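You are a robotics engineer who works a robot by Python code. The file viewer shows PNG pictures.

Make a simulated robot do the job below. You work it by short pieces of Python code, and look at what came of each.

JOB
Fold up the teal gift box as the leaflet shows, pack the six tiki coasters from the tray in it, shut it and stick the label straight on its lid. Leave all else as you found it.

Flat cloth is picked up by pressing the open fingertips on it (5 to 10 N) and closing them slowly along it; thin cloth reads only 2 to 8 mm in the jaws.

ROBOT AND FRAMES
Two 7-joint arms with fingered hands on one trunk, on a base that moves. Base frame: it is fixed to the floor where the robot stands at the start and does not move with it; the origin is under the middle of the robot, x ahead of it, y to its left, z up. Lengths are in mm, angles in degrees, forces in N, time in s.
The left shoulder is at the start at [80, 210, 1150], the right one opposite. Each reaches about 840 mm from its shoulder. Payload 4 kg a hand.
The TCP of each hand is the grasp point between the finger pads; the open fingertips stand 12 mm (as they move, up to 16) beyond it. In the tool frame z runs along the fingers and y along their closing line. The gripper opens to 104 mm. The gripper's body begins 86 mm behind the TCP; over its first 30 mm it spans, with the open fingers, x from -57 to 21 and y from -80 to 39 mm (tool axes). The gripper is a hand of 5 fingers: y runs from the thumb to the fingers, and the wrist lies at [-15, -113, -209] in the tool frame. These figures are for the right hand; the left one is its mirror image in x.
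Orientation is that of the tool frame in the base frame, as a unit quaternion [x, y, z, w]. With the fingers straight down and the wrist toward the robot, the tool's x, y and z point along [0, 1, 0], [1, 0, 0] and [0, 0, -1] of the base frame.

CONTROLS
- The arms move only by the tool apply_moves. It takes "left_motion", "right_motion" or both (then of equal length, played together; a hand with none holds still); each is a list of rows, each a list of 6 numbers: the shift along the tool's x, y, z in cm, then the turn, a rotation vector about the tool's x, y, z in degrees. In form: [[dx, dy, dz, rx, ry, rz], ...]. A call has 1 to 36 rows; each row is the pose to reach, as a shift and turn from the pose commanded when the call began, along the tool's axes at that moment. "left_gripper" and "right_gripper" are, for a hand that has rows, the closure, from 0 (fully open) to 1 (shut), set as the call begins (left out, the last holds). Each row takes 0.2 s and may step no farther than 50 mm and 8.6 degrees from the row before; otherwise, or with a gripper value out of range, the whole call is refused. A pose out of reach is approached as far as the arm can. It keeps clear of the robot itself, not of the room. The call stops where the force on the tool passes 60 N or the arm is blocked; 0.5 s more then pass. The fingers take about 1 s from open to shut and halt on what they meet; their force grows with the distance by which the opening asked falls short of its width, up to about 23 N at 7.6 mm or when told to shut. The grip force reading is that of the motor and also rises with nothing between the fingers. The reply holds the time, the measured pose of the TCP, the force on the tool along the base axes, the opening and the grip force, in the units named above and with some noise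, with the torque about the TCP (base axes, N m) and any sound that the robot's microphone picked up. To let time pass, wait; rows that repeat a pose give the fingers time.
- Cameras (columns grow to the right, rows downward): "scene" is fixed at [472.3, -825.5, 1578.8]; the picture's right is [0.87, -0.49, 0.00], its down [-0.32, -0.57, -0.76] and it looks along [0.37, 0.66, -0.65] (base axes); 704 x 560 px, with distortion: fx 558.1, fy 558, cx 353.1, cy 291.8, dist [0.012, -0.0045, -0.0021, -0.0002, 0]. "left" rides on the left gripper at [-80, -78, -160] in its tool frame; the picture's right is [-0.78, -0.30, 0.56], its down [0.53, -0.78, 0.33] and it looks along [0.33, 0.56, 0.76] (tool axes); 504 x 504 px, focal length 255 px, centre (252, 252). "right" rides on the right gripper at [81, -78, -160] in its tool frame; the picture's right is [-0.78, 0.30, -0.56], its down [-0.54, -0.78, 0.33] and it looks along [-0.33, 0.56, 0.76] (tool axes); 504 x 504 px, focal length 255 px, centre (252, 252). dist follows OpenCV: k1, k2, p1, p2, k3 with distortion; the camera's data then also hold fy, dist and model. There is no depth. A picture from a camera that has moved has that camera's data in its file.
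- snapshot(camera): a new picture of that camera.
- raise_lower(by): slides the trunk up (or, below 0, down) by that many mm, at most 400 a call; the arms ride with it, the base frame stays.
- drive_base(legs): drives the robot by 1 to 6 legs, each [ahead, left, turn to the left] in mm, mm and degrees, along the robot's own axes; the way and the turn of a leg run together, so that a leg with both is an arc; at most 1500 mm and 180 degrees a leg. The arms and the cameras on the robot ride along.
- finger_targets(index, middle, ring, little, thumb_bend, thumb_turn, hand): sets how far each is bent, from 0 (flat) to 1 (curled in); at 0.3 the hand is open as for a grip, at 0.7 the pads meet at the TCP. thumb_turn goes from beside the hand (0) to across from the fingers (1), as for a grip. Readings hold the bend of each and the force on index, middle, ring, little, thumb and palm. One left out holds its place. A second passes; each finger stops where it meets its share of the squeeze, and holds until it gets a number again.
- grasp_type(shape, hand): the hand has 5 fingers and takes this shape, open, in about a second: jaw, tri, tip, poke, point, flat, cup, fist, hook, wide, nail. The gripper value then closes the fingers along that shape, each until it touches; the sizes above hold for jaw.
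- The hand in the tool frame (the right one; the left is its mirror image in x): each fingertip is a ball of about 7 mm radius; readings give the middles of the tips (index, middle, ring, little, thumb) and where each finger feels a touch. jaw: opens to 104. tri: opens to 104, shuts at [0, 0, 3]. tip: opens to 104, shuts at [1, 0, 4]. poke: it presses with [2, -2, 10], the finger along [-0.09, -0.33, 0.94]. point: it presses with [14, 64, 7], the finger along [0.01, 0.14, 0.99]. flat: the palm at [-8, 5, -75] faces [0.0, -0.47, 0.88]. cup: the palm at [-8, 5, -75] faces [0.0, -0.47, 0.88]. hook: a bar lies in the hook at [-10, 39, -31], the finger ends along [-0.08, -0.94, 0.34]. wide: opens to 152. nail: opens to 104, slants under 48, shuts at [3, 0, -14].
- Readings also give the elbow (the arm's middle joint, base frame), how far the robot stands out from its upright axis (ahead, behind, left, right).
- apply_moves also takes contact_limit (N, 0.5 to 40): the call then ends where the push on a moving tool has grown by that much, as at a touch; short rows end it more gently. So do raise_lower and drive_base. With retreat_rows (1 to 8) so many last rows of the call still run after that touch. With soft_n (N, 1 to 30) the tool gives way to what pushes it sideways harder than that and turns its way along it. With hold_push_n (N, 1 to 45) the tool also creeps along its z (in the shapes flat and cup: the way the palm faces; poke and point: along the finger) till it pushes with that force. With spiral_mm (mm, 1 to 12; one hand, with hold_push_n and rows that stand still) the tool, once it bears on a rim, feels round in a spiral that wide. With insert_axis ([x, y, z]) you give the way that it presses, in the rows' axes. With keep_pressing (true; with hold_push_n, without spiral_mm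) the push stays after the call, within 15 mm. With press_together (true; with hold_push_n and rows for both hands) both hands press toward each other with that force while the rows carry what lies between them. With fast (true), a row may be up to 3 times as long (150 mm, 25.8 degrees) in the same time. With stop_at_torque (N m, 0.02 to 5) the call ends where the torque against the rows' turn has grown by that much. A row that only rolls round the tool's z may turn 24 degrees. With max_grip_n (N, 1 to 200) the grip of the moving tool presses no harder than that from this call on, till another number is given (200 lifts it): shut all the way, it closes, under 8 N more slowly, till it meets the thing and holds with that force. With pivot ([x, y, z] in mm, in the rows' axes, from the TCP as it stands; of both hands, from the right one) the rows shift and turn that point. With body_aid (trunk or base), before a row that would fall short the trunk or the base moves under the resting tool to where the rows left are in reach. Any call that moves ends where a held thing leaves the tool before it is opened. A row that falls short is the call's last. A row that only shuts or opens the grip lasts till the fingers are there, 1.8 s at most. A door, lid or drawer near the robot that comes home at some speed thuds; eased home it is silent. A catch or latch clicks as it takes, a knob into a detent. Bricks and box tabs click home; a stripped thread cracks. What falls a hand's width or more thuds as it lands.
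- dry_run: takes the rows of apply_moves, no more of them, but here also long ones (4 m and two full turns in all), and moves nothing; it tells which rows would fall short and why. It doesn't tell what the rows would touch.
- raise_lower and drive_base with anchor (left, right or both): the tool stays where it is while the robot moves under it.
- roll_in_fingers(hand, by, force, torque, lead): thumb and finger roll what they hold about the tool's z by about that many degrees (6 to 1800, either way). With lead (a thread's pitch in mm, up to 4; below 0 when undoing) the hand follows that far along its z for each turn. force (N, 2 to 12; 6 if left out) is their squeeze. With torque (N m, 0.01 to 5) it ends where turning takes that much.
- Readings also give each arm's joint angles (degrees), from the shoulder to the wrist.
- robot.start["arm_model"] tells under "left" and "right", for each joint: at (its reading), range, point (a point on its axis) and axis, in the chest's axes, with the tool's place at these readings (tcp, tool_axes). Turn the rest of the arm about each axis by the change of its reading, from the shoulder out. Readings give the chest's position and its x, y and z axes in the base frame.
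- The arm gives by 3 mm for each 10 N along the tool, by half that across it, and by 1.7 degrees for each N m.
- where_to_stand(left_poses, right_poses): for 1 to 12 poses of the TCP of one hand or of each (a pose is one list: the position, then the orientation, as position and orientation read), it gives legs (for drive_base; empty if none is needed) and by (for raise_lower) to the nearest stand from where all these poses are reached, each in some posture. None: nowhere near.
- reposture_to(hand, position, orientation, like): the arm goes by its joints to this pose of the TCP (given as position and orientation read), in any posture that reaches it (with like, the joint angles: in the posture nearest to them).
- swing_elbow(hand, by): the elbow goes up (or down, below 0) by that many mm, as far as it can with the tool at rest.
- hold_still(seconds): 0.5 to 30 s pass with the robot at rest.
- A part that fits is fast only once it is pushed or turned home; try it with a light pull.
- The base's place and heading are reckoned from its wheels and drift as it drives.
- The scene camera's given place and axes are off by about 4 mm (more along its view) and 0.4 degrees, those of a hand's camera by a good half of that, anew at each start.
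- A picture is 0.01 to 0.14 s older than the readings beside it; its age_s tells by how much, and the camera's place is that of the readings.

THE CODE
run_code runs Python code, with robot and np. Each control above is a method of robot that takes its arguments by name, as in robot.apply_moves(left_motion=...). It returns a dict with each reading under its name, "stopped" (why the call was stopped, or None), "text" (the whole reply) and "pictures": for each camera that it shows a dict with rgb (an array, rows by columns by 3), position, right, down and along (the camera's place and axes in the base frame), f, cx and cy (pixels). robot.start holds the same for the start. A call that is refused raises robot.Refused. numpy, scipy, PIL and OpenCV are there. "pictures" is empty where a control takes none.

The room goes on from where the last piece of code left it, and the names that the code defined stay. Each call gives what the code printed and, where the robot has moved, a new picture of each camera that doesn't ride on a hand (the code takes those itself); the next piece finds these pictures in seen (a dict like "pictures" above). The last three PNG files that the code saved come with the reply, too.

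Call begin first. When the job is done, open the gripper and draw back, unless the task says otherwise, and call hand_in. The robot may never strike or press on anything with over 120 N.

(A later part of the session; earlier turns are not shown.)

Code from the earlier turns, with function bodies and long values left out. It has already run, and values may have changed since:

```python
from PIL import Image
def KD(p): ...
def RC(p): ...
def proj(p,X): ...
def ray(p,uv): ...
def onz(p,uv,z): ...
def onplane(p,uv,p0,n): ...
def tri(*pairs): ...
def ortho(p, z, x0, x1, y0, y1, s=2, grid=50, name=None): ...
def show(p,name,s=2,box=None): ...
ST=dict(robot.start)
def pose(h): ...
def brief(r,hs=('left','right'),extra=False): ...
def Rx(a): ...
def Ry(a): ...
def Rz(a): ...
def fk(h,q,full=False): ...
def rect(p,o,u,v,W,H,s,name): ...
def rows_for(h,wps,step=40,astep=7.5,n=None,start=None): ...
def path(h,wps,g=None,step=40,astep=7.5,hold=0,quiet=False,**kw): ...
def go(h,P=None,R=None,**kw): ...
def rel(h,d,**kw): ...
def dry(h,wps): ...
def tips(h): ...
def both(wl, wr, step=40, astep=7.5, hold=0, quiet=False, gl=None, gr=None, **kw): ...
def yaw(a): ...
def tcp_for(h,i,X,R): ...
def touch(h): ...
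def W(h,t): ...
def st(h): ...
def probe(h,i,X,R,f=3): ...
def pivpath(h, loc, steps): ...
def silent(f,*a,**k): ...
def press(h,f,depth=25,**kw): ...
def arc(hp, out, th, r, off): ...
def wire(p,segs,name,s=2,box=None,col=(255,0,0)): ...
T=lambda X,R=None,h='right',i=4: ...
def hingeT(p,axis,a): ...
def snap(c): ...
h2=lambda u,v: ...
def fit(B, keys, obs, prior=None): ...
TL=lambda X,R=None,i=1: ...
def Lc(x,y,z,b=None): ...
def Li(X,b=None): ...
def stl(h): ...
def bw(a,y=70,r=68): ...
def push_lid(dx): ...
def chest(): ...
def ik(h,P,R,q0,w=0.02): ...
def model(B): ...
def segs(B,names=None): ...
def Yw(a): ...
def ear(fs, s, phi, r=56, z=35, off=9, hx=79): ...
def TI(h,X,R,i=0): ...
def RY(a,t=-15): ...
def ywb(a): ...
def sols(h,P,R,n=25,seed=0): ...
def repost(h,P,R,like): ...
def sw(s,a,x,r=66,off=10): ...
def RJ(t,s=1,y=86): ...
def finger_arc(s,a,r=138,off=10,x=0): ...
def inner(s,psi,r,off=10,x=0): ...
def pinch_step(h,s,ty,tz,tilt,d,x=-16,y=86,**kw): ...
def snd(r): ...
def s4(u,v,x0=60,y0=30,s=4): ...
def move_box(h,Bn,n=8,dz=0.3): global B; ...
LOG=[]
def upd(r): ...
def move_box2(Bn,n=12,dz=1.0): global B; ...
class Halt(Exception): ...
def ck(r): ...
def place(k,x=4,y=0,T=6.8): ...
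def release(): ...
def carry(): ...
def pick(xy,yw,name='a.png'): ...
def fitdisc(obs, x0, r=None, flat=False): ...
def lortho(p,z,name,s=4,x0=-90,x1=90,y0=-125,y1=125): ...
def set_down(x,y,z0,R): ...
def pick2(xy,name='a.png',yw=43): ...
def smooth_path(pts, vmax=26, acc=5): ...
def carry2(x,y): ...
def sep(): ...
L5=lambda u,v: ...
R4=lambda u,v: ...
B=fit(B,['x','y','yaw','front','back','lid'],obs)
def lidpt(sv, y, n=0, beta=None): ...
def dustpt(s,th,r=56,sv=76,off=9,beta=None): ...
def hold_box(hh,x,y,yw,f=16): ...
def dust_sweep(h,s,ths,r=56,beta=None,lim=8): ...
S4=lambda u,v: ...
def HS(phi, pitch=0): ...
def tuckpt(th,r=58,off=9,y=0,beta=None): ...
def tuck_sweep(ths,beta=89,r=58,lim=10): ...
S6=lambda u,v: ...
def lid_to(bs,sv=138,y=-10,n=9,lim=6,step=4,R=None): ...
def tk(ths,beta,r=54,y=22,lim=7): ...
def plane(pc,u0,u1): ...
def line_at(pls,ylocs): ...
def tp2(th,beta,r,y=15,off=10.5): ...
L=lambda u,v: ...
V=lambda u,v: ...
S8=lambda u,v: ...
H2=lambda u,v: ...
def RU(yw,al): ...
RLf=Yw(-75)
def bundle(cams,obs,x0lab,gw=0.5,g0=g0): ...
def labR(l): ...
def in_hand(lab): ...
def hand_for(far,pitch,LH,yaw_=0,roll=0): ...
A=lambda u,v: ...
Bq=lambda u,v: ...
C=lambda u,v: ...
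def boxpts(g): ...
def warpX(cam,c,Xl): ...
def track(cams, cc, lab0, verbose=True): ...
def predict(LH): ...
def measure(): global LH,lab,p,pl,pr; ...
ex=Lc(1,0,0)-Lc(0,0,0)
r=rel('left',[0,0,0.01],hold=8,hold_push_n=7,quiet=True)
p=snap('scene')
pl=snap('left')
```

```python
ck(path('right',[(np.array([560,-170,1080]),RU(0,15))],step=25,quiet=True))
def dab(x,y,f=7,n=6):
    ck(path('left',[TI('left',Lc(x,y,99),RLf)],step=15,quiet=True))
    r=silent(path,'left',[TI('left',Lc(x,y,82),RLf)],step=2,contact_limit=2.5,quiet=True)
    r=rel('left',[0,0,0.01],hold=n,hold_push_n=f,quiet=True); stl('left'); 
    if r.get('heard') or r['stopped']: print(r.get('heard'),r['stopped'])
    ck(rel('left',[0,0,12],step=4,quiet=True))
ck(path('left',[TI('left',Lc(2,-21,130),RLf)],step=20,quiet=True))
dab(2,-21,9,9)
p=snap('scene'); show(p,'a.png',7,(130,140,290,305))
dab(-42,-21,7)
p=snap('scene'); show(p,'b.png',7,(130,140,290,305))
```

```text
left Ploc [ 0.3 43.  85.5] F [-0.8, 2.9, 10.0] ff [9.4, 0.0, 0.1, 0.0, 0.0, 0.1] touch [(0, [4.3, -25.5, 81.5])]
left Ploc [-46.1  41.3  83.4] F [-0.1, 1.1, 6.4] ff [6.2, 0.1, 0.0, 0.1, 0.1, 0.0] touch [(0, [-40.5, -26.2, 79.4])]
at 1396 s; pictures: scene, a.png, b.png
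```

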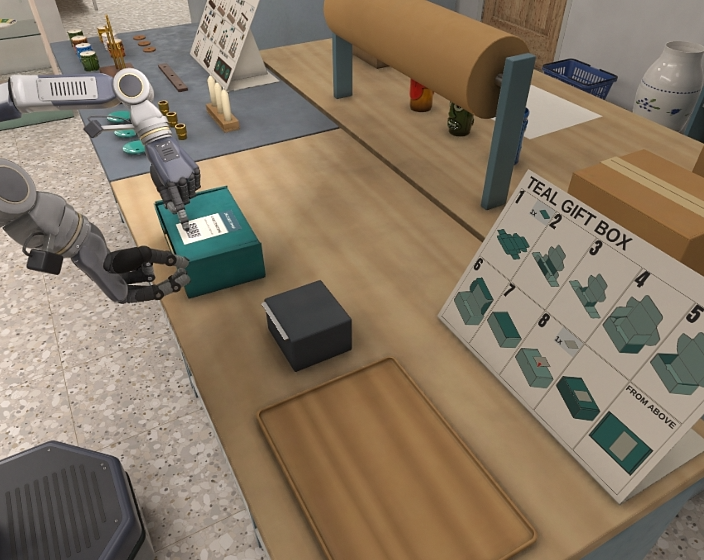

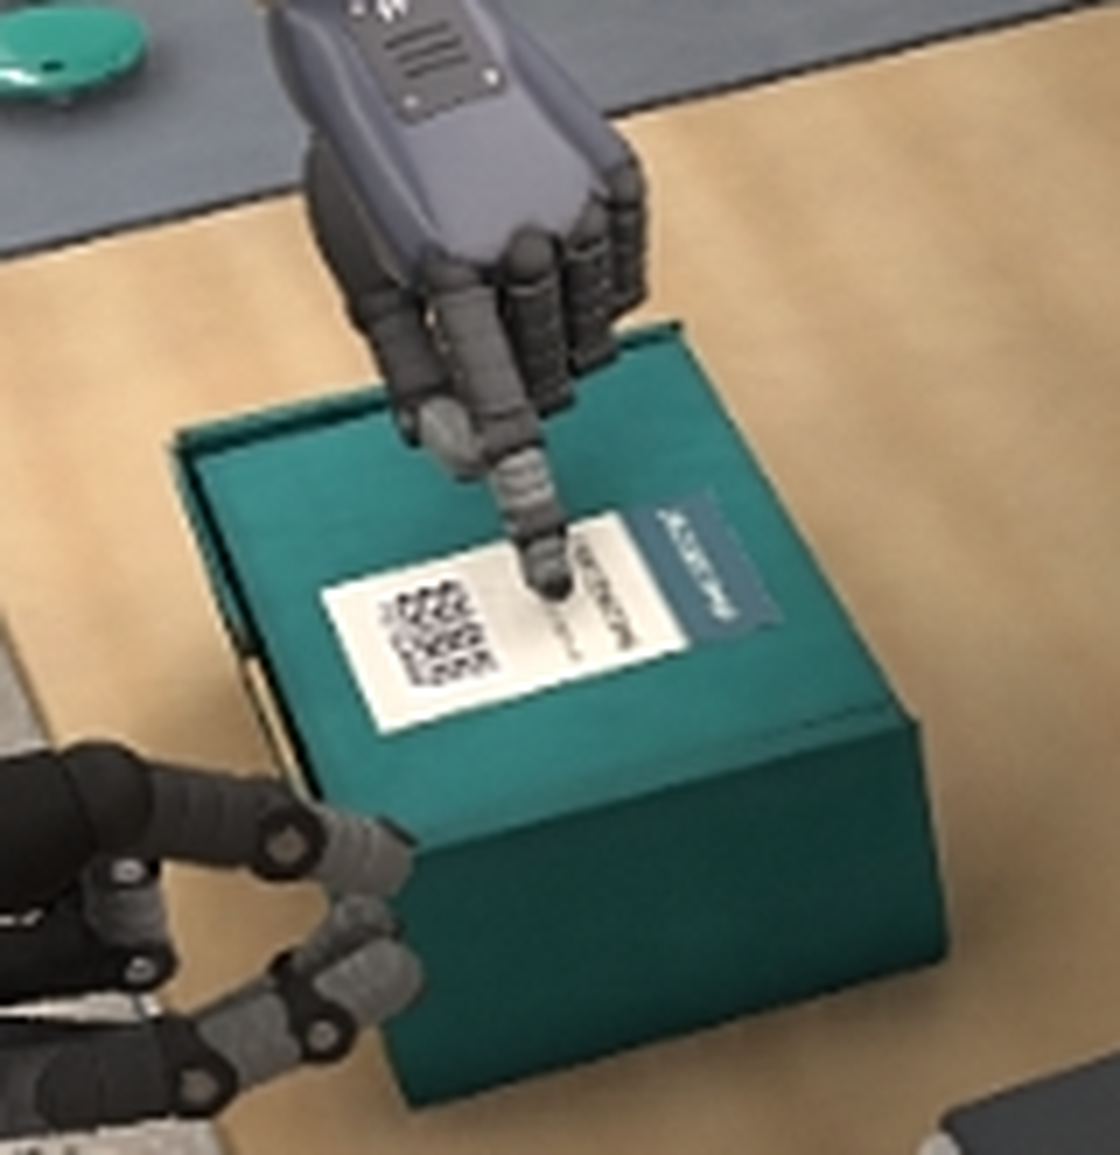

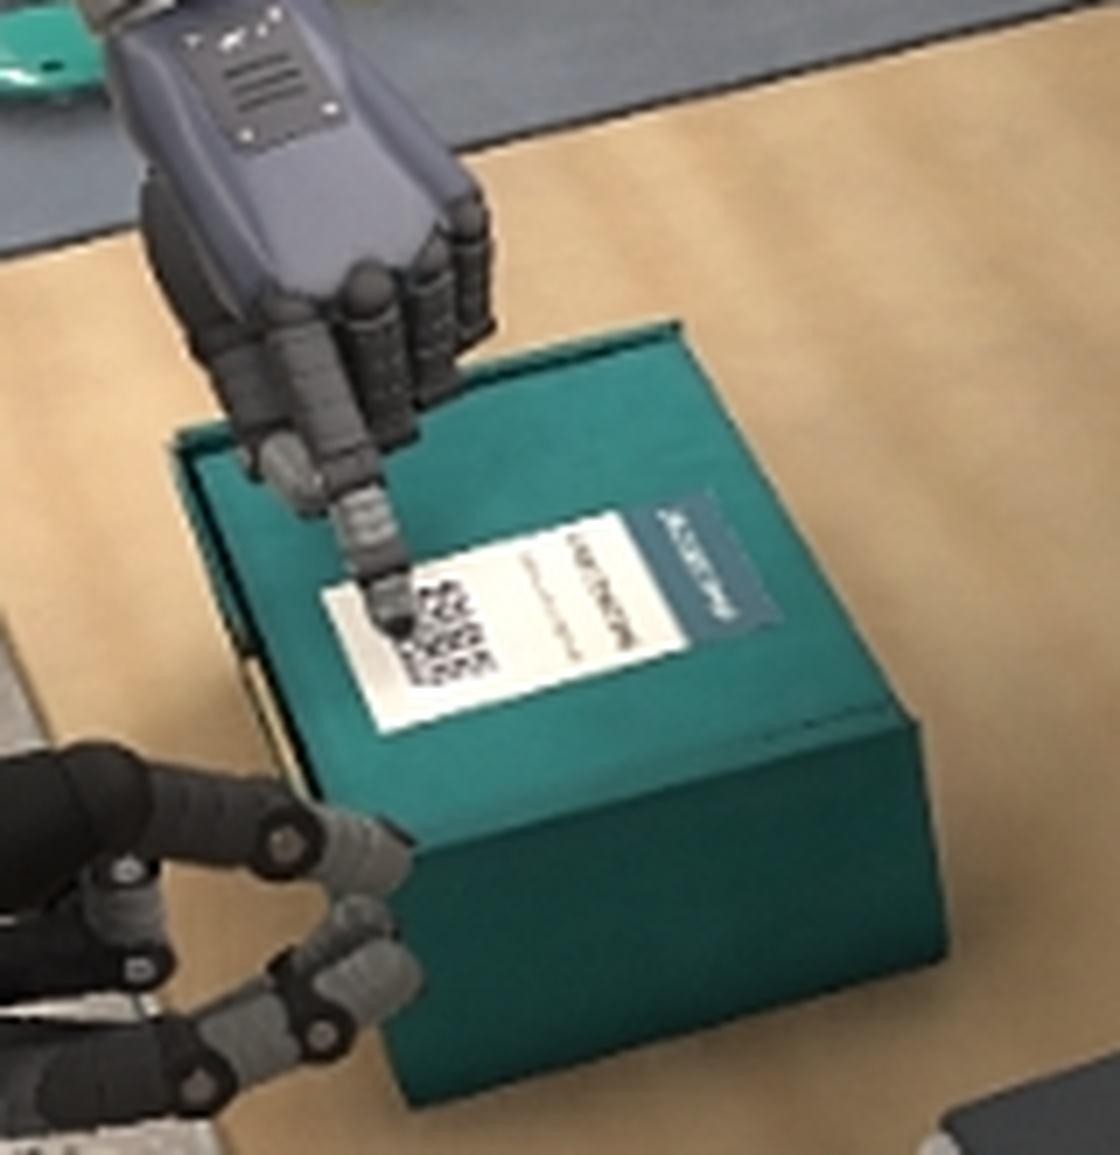

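```python
for x,y in ((-44,6),(2,6),(48,6),(48,-46),(2,-46),(-44,-46)):
    dab(x,y,7,5)
p0=snap('scene')
ck(path('left',[TI('left',Lc(-20,-21,99),RLf)],step=15,quiet=True))
r=silent(path,'left',[TI('left',Lc(-20,-21,82),RLf)],step=2,contact_limit=2.5,quiet=True)
r=rel('left',8*ex,step=1.5,hold=1,hold_push_n=4,quiet=True); stl('left')
ck(rel('left',[0,0,12],step=4,quiet=True))
p=snap('scene'); show(p0,'a.png',7,(130,170,290,305)); show(p,'b.png',7,(130,170,290,305))
```

```text
left Ploc [-46.1  67.9  82.7] F [-0.7, 2.5, 6.9] ff [7.2, 0.0, 0.1, 0.0, 0.0, 0.0] touch [(0, [-40.4, 0.2, 78.7])]
left Ploc [-0.5 70.2 86.2] F [-1.5, 2.1, 7.2] ff [6.9, 0.0, 0.0, 0.0, 0.1, 0.0] touch [(0, [3.9, 2.8, 81.3])]
left Ploc [43.4 67.2 86.9] F [0.1, 1.1, 5.8] ff [5.9, 0.0, 0.0, 0.0, 0.0, 0.0] touch [(0, [47.7, -0.2, 82.5])]
left Ploc [43.9 17.3 90.2] F [0.4, 1.7, -0.5] ff [0.1, 0.0, 0.1, 0.0, 0.0, 0.0] touch []
left Ploc [-0.9 18.2 86.2] F [-1.5, 1.2, 6.0] ff [5.8, 0.0, 0.1, 0.0, 0.0, 0.1] touch [(0, [3.2, -49.2, 82.1])]
left Ploc [-45.1  17.9  84.3] F [-1.7, 1.6, 6.0] ff [6.6, 0.1, 0.0, 0.0, 0.1, 0.1] touch [(0, [-40.5, -48.7, 80.5])]
left Ploc [-15.9  42.8  85.1] F [-2.7, -0.4, 3.2] ff [3.3, 0.0, 0.0, 0.0, 0.0, 0.0] touch [(0, [-12.2, -22.7, 80.7])]
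at 1436 s; pictures: scene, a.png, b.png
```

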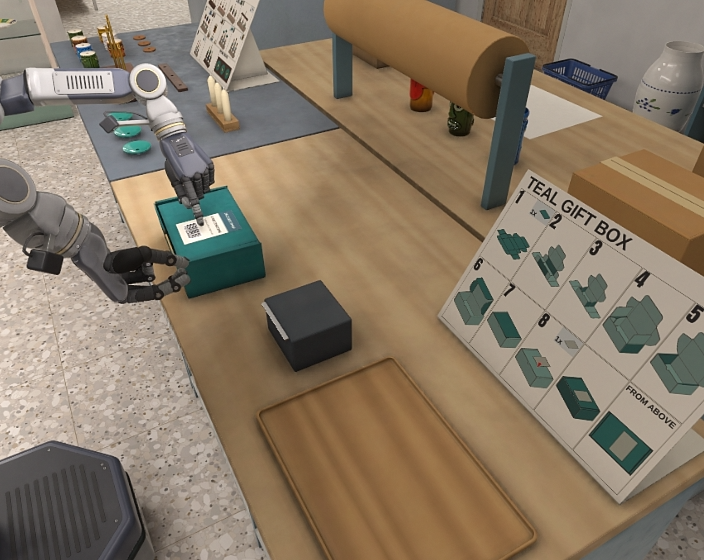

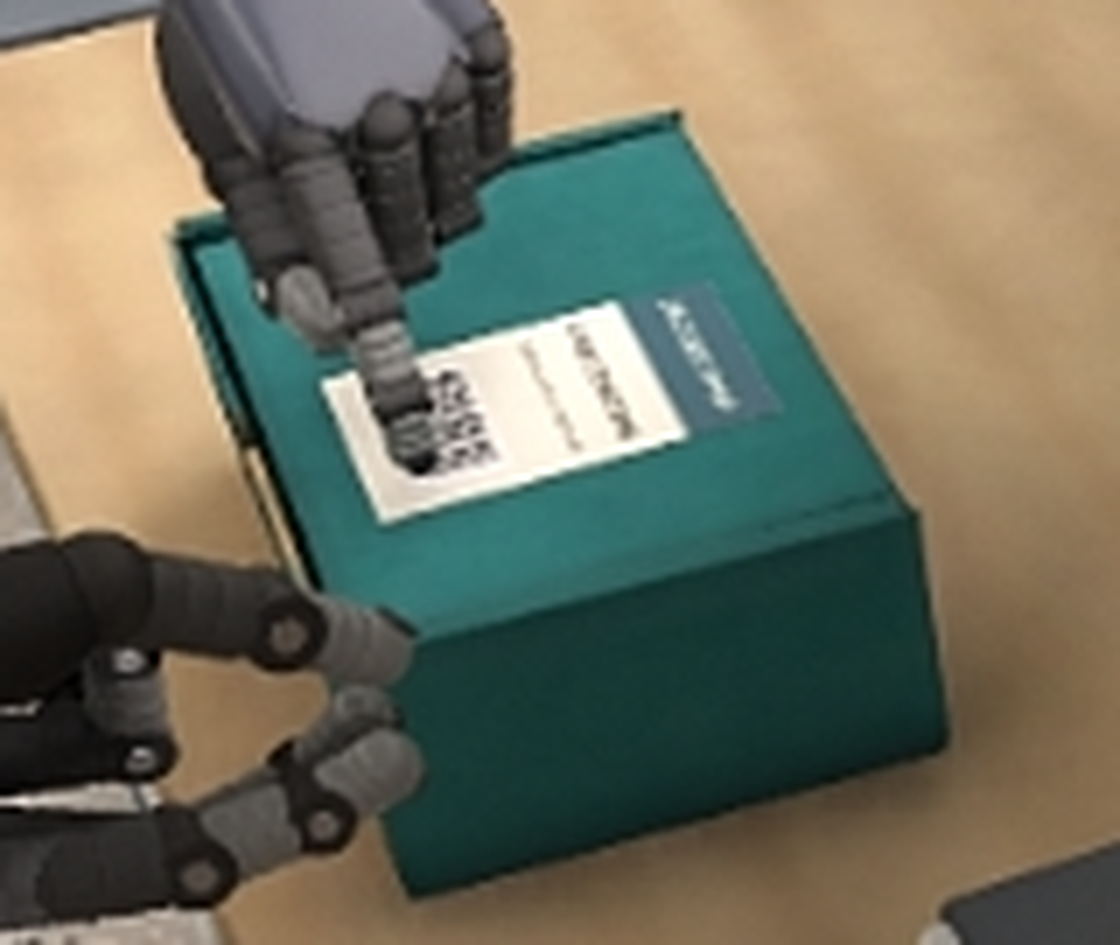

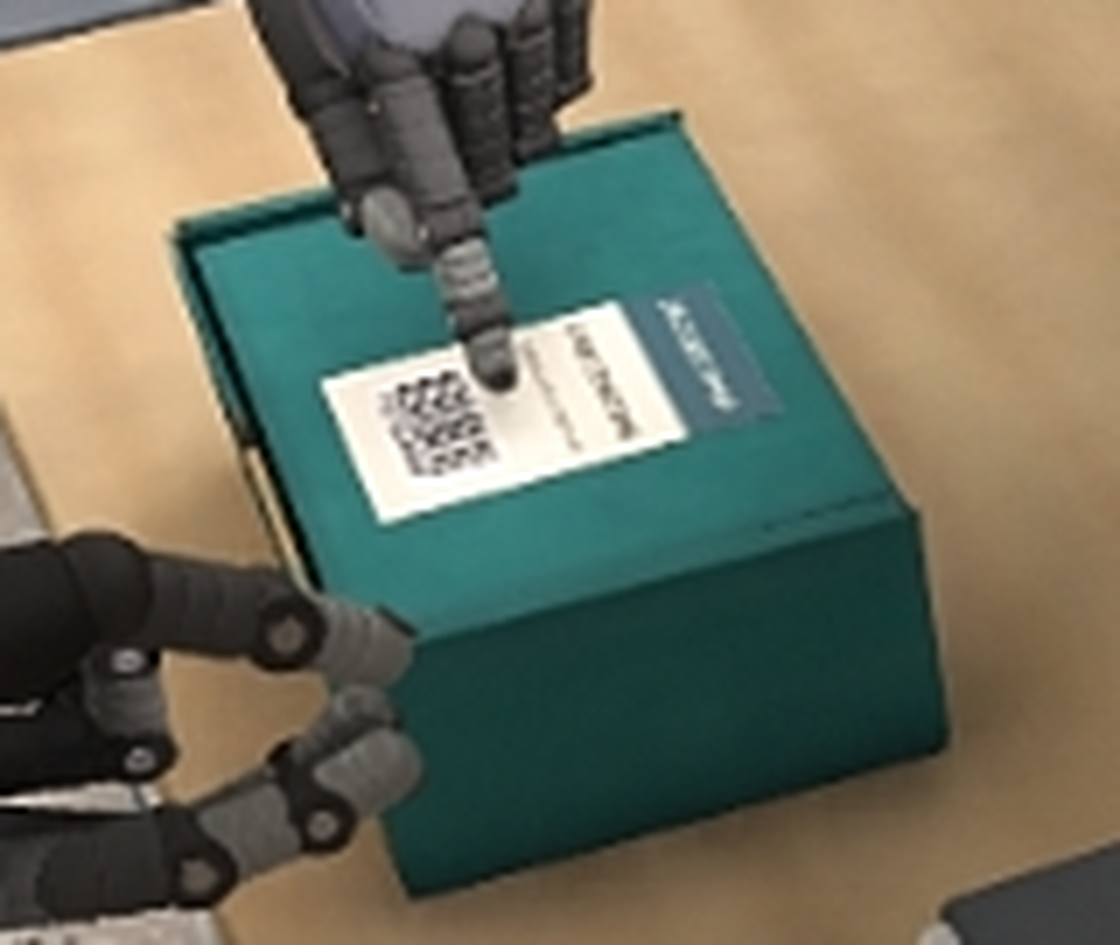

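```python
dab(48,-46,7,8)
ck(path('left',[TI('left',Lc(-44,-21,99),RLf)],step=15,quiet=True))
r=silent(path,'left',[TI('left',Lc(-44,-21,80),RLf)],step=2,contact_limit=2.5,quiet=True)
r=rel('left',90*ex+[0,0,2.5],step=4,hold=2,hold_push_n=4,quiet=True); stl('left')
ck(rel('left',[0,0,15],step=4,quiet=True))
ck(path('left',[TI('left',Lc(110,-55,215),RLf)],step=20,quiet=True,hold=1)); print(ST['left_joint angles'])
p=snap('scene'); pl=snap('left'); pr=snap('right')
lortho(pl,81,'a.png'); show(pl,'b.png',2); show(p,'c.png',7,(130,160,290,305))
```

```text
left Ploc [41.8 18.  87.3] F [-0.4, 1.2, 3.4] ff [3.9, 0.1, 0.1, 0.1, 0.0, 0.0] touch [(0, [47.4, -49.2, 82.2])]
left Ploc [42.9 40.6 87.3] F [-1.8, 0.1, 3.7] ff [3.7, 0.0, 0.0, 0.0, 0.1, 0.0] touch [(0, [47.5, -24.3, 82.6])]
[-6.1, 71.1, -21.6, 1.9, 60.6, -65.7, -86.8]
at 1455 s; pictures: scene, a.png, b.png, c.png
```

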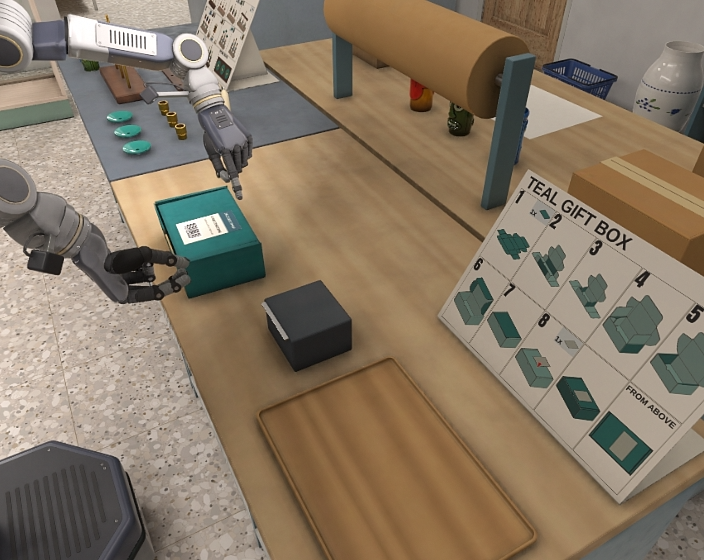

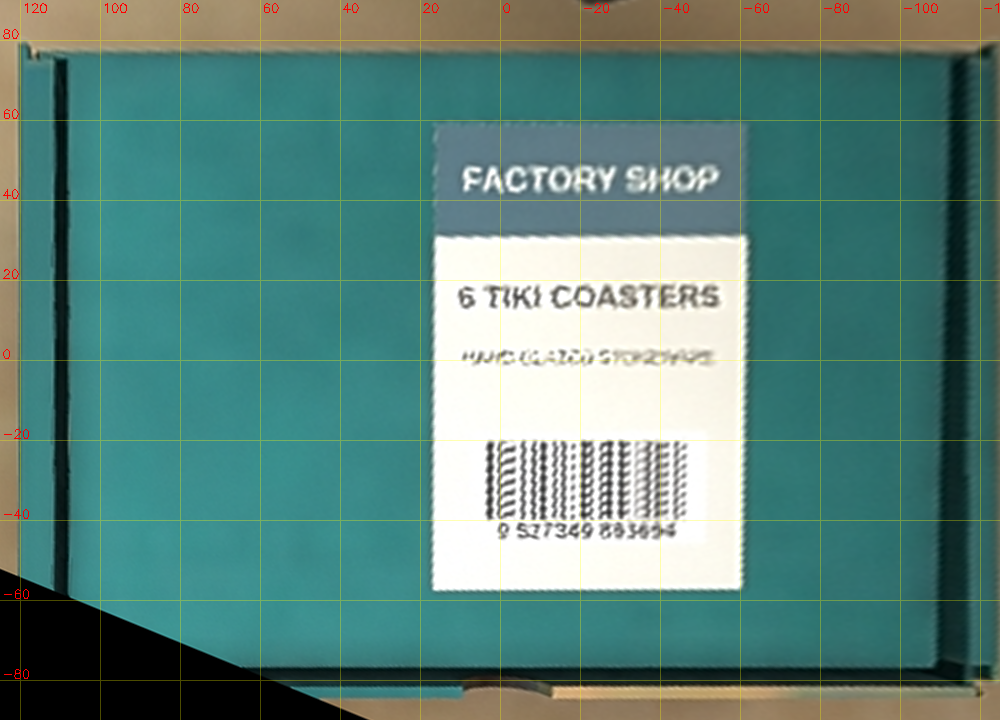

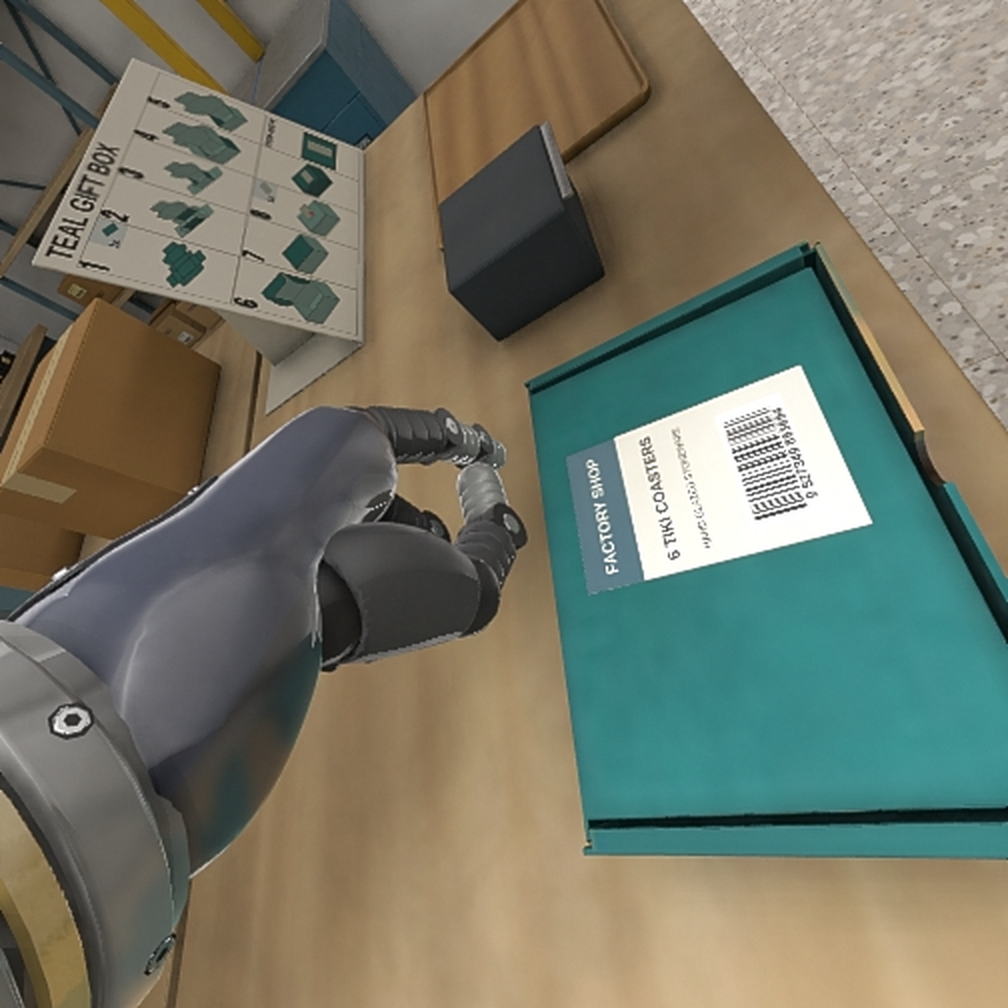

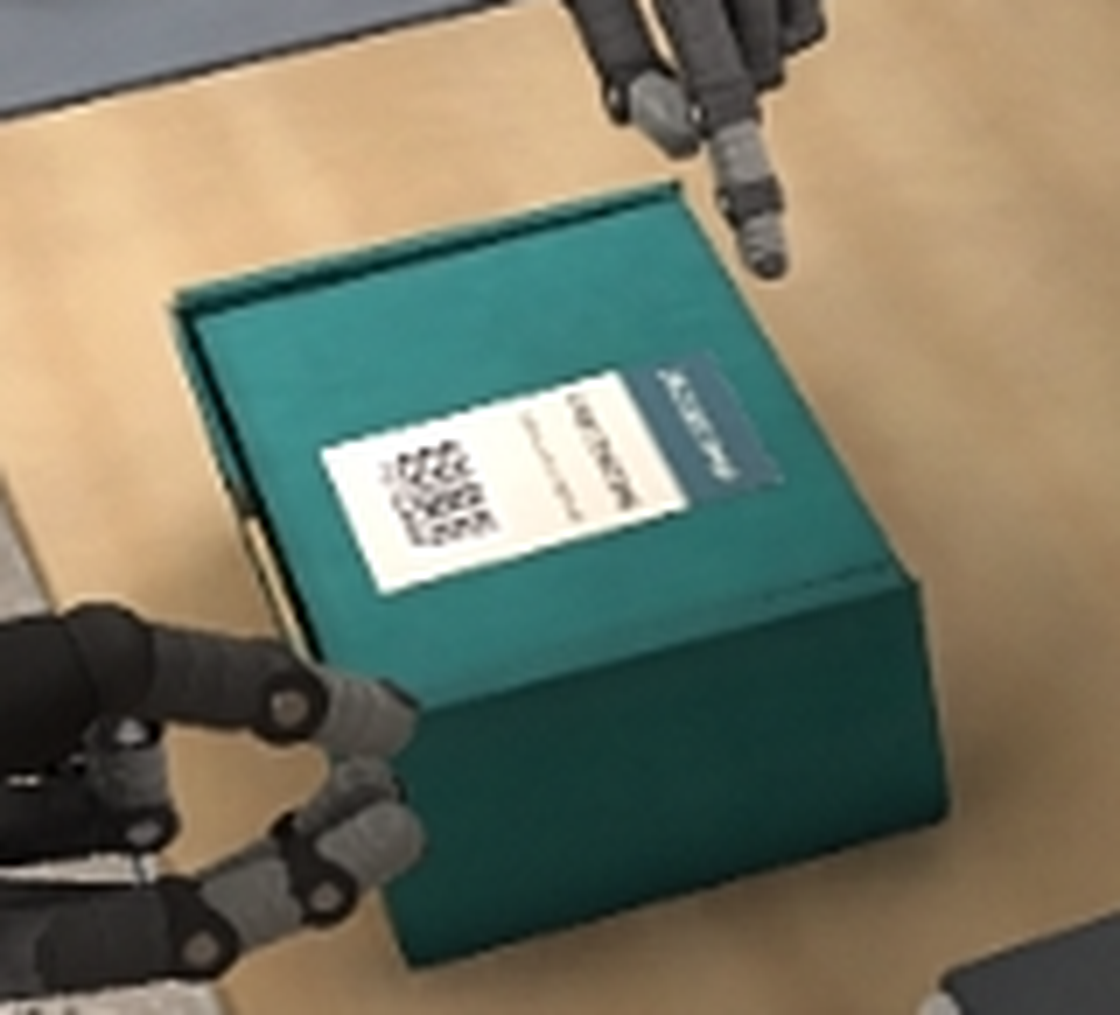

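```python
ck(path('left',[TI('left',Lc(0,100,260),Yw(-50)@Rx(-15)),TI('left',np.array([600,330,1120]),yaw(-25)@Rx(-25))],step=30,quiet=True))
ck(path('right',[(np.array([560,-170,1110]),RU(0,15))],step=25,quiet=True,g=0.0,hold=3))
upd(robot.grasp_type(shape='jaw',hand='left'))
ck(rel('left',[0,0,0.01],g=0.0,hold=4,quiet=True))
r=upd(robot.drive_base(legs=[[-140,0,0]])); brief(r); print(ST['robot x, y, heading'],ST['left_gripper_width'],ST['right_gripper_width'])
upd(robot.hold_still(seconds=8))
p=snap('scene'); s0=robot.start['pictures']['scene']
Image.fromarray(np.vstack([s0['rgb'],p['rgb']])).resize((1056,1680),Image.LANCZOS).save('a.png')
a=s0['rgb'].astype(float); b=p['rgb'].astype(float); b*=a.mean()/b.mean()
Image.fromarray(np.clip(np.abs(a-b)*3,0,255).astype(np.uint8)).resize((1408,1120)).save('b.png')
show(p,'c.png',7,(130,160,290,305)); print(LOG)
```

```text
t=1464.0 stop=None
 left p=[411.4, 365.3, 1097.3] F=[-0.2, 0.3, 0.2] w=101.7 ff=[0.0, 0.0, 0.1, 0.0, 0.0, 0.1]
 right p=[419.0, -172.3, 1109.2] F=[-0.1, -0.1, 0.2] w=97.0 ff=[0.1, 0.0, 0.1, 0.1, 0.1, 0.0]
[-52.0, 134.4, 0.3] 101.7 97.0
[(697.0, 'heard: click, click'), (708.6, 'heard: click, click')]
at 1472 s; pictures: scene, a.png, b.png, c.png
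```

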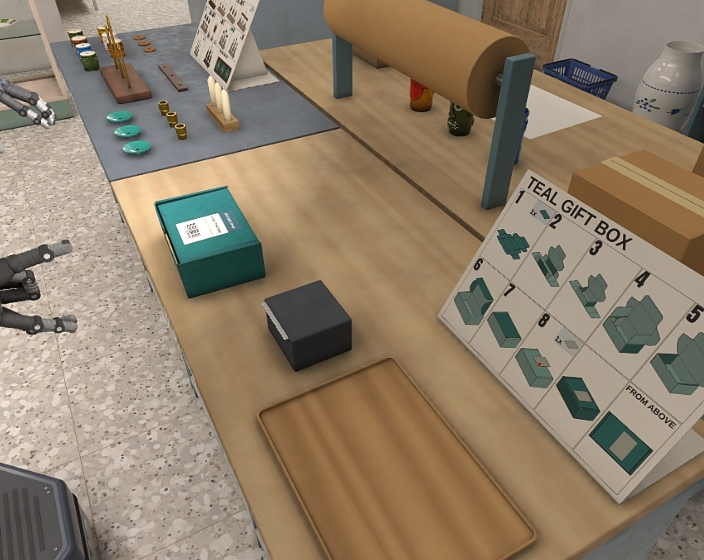

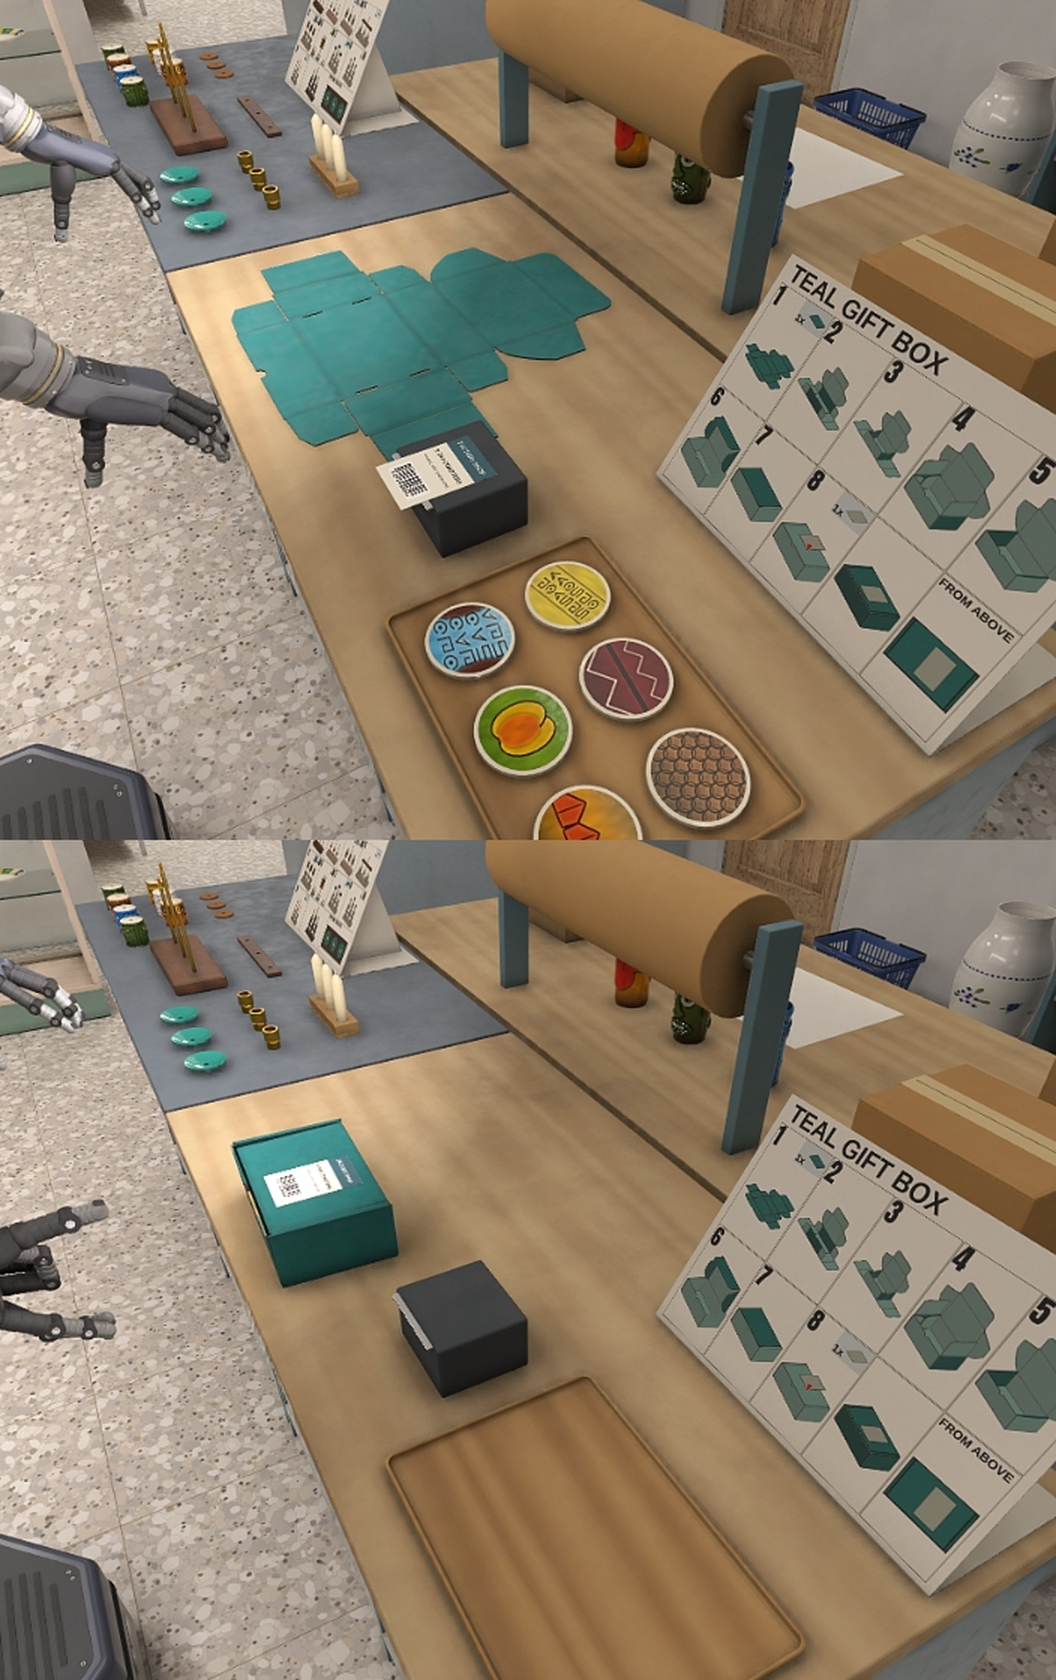

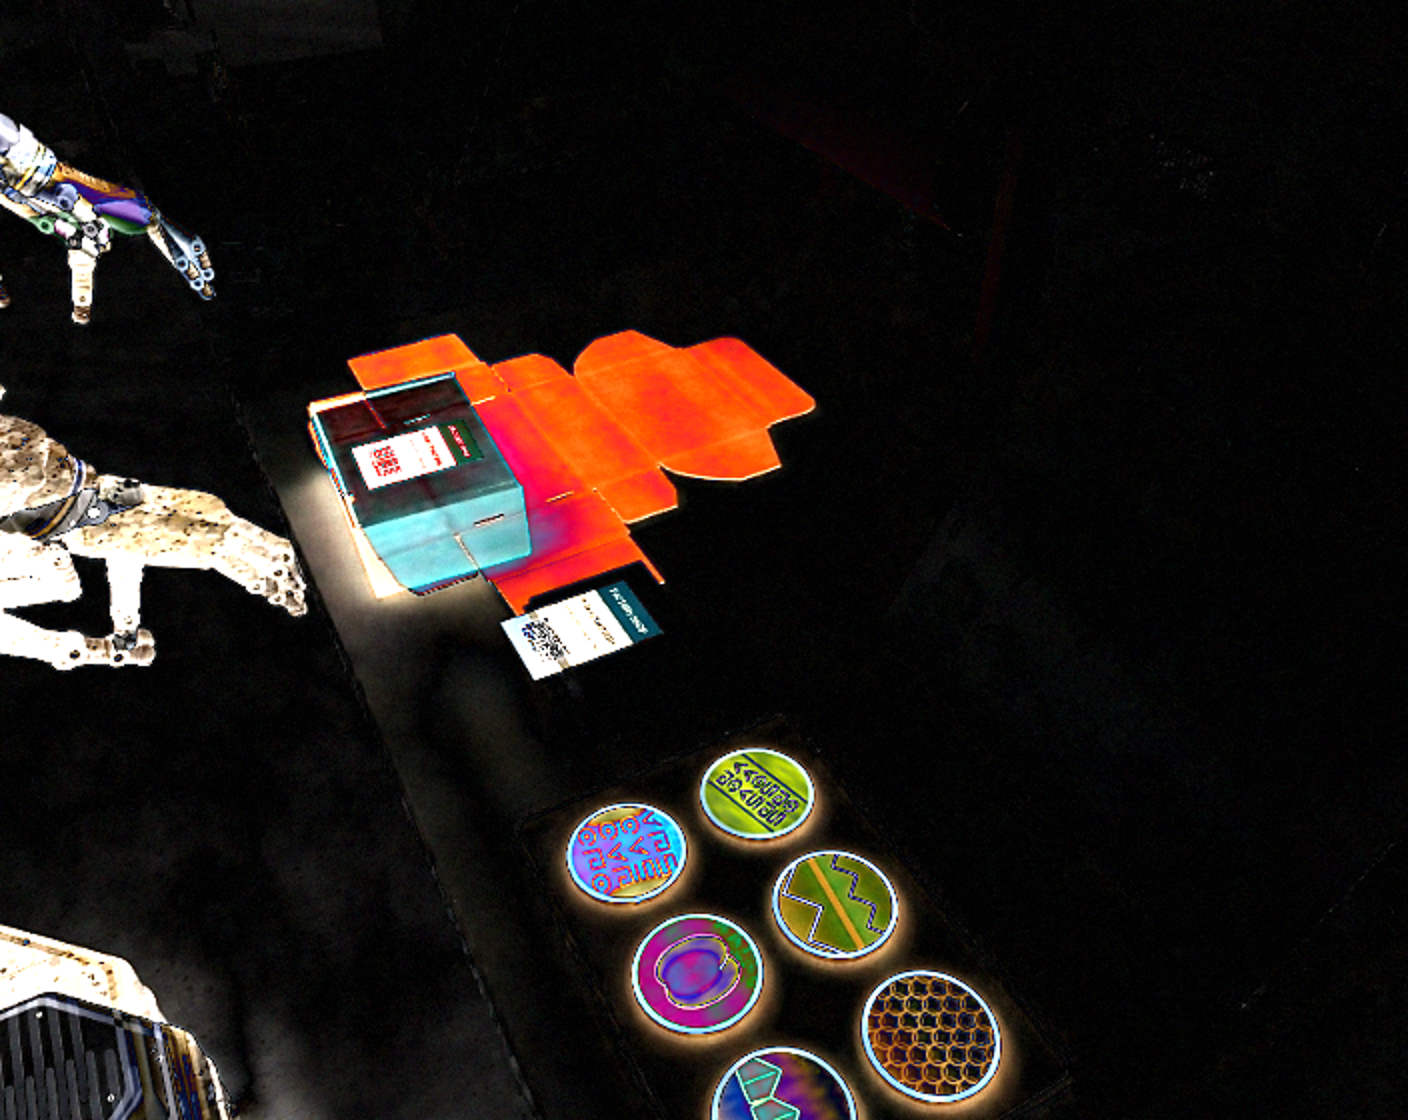

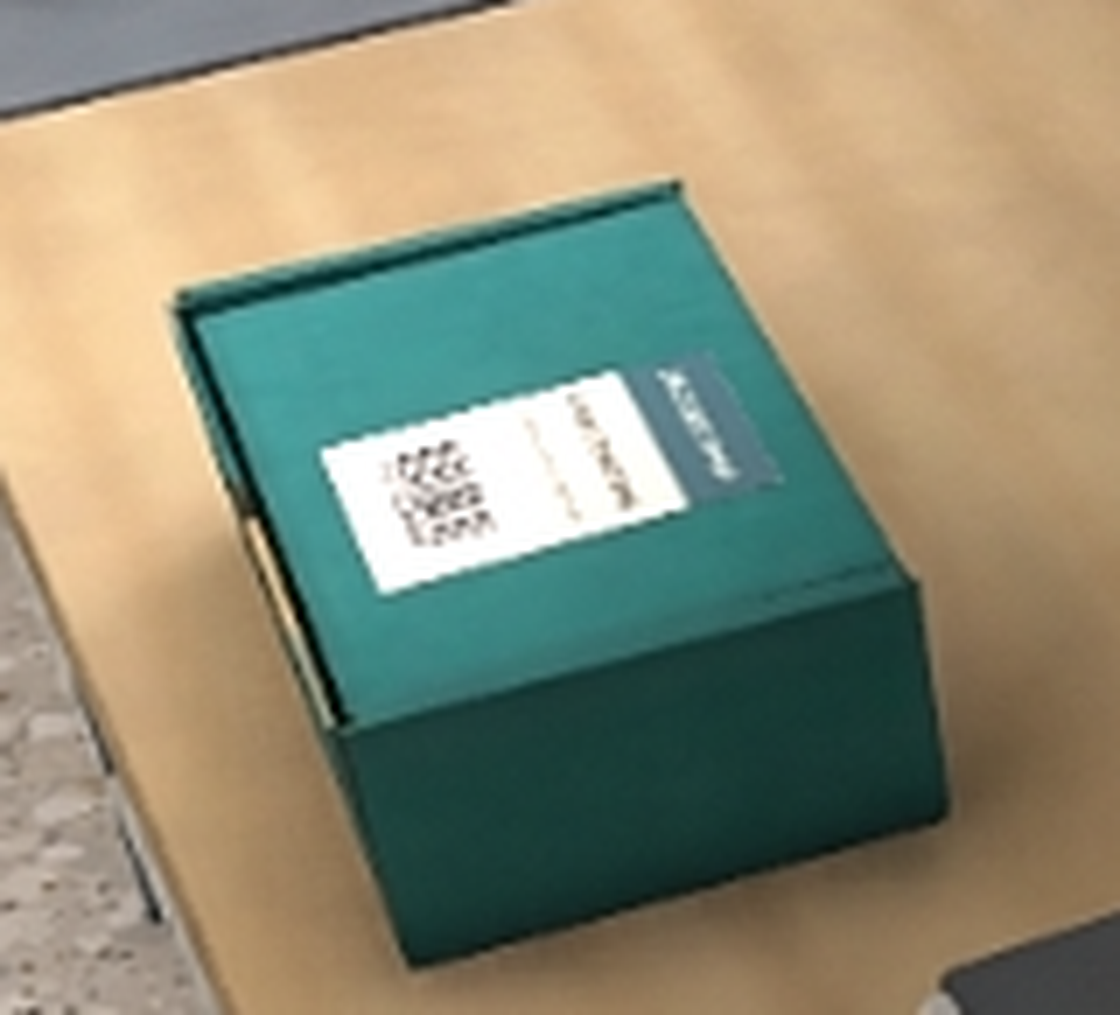

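Request:
hand_in()

```text
Handed in.
```

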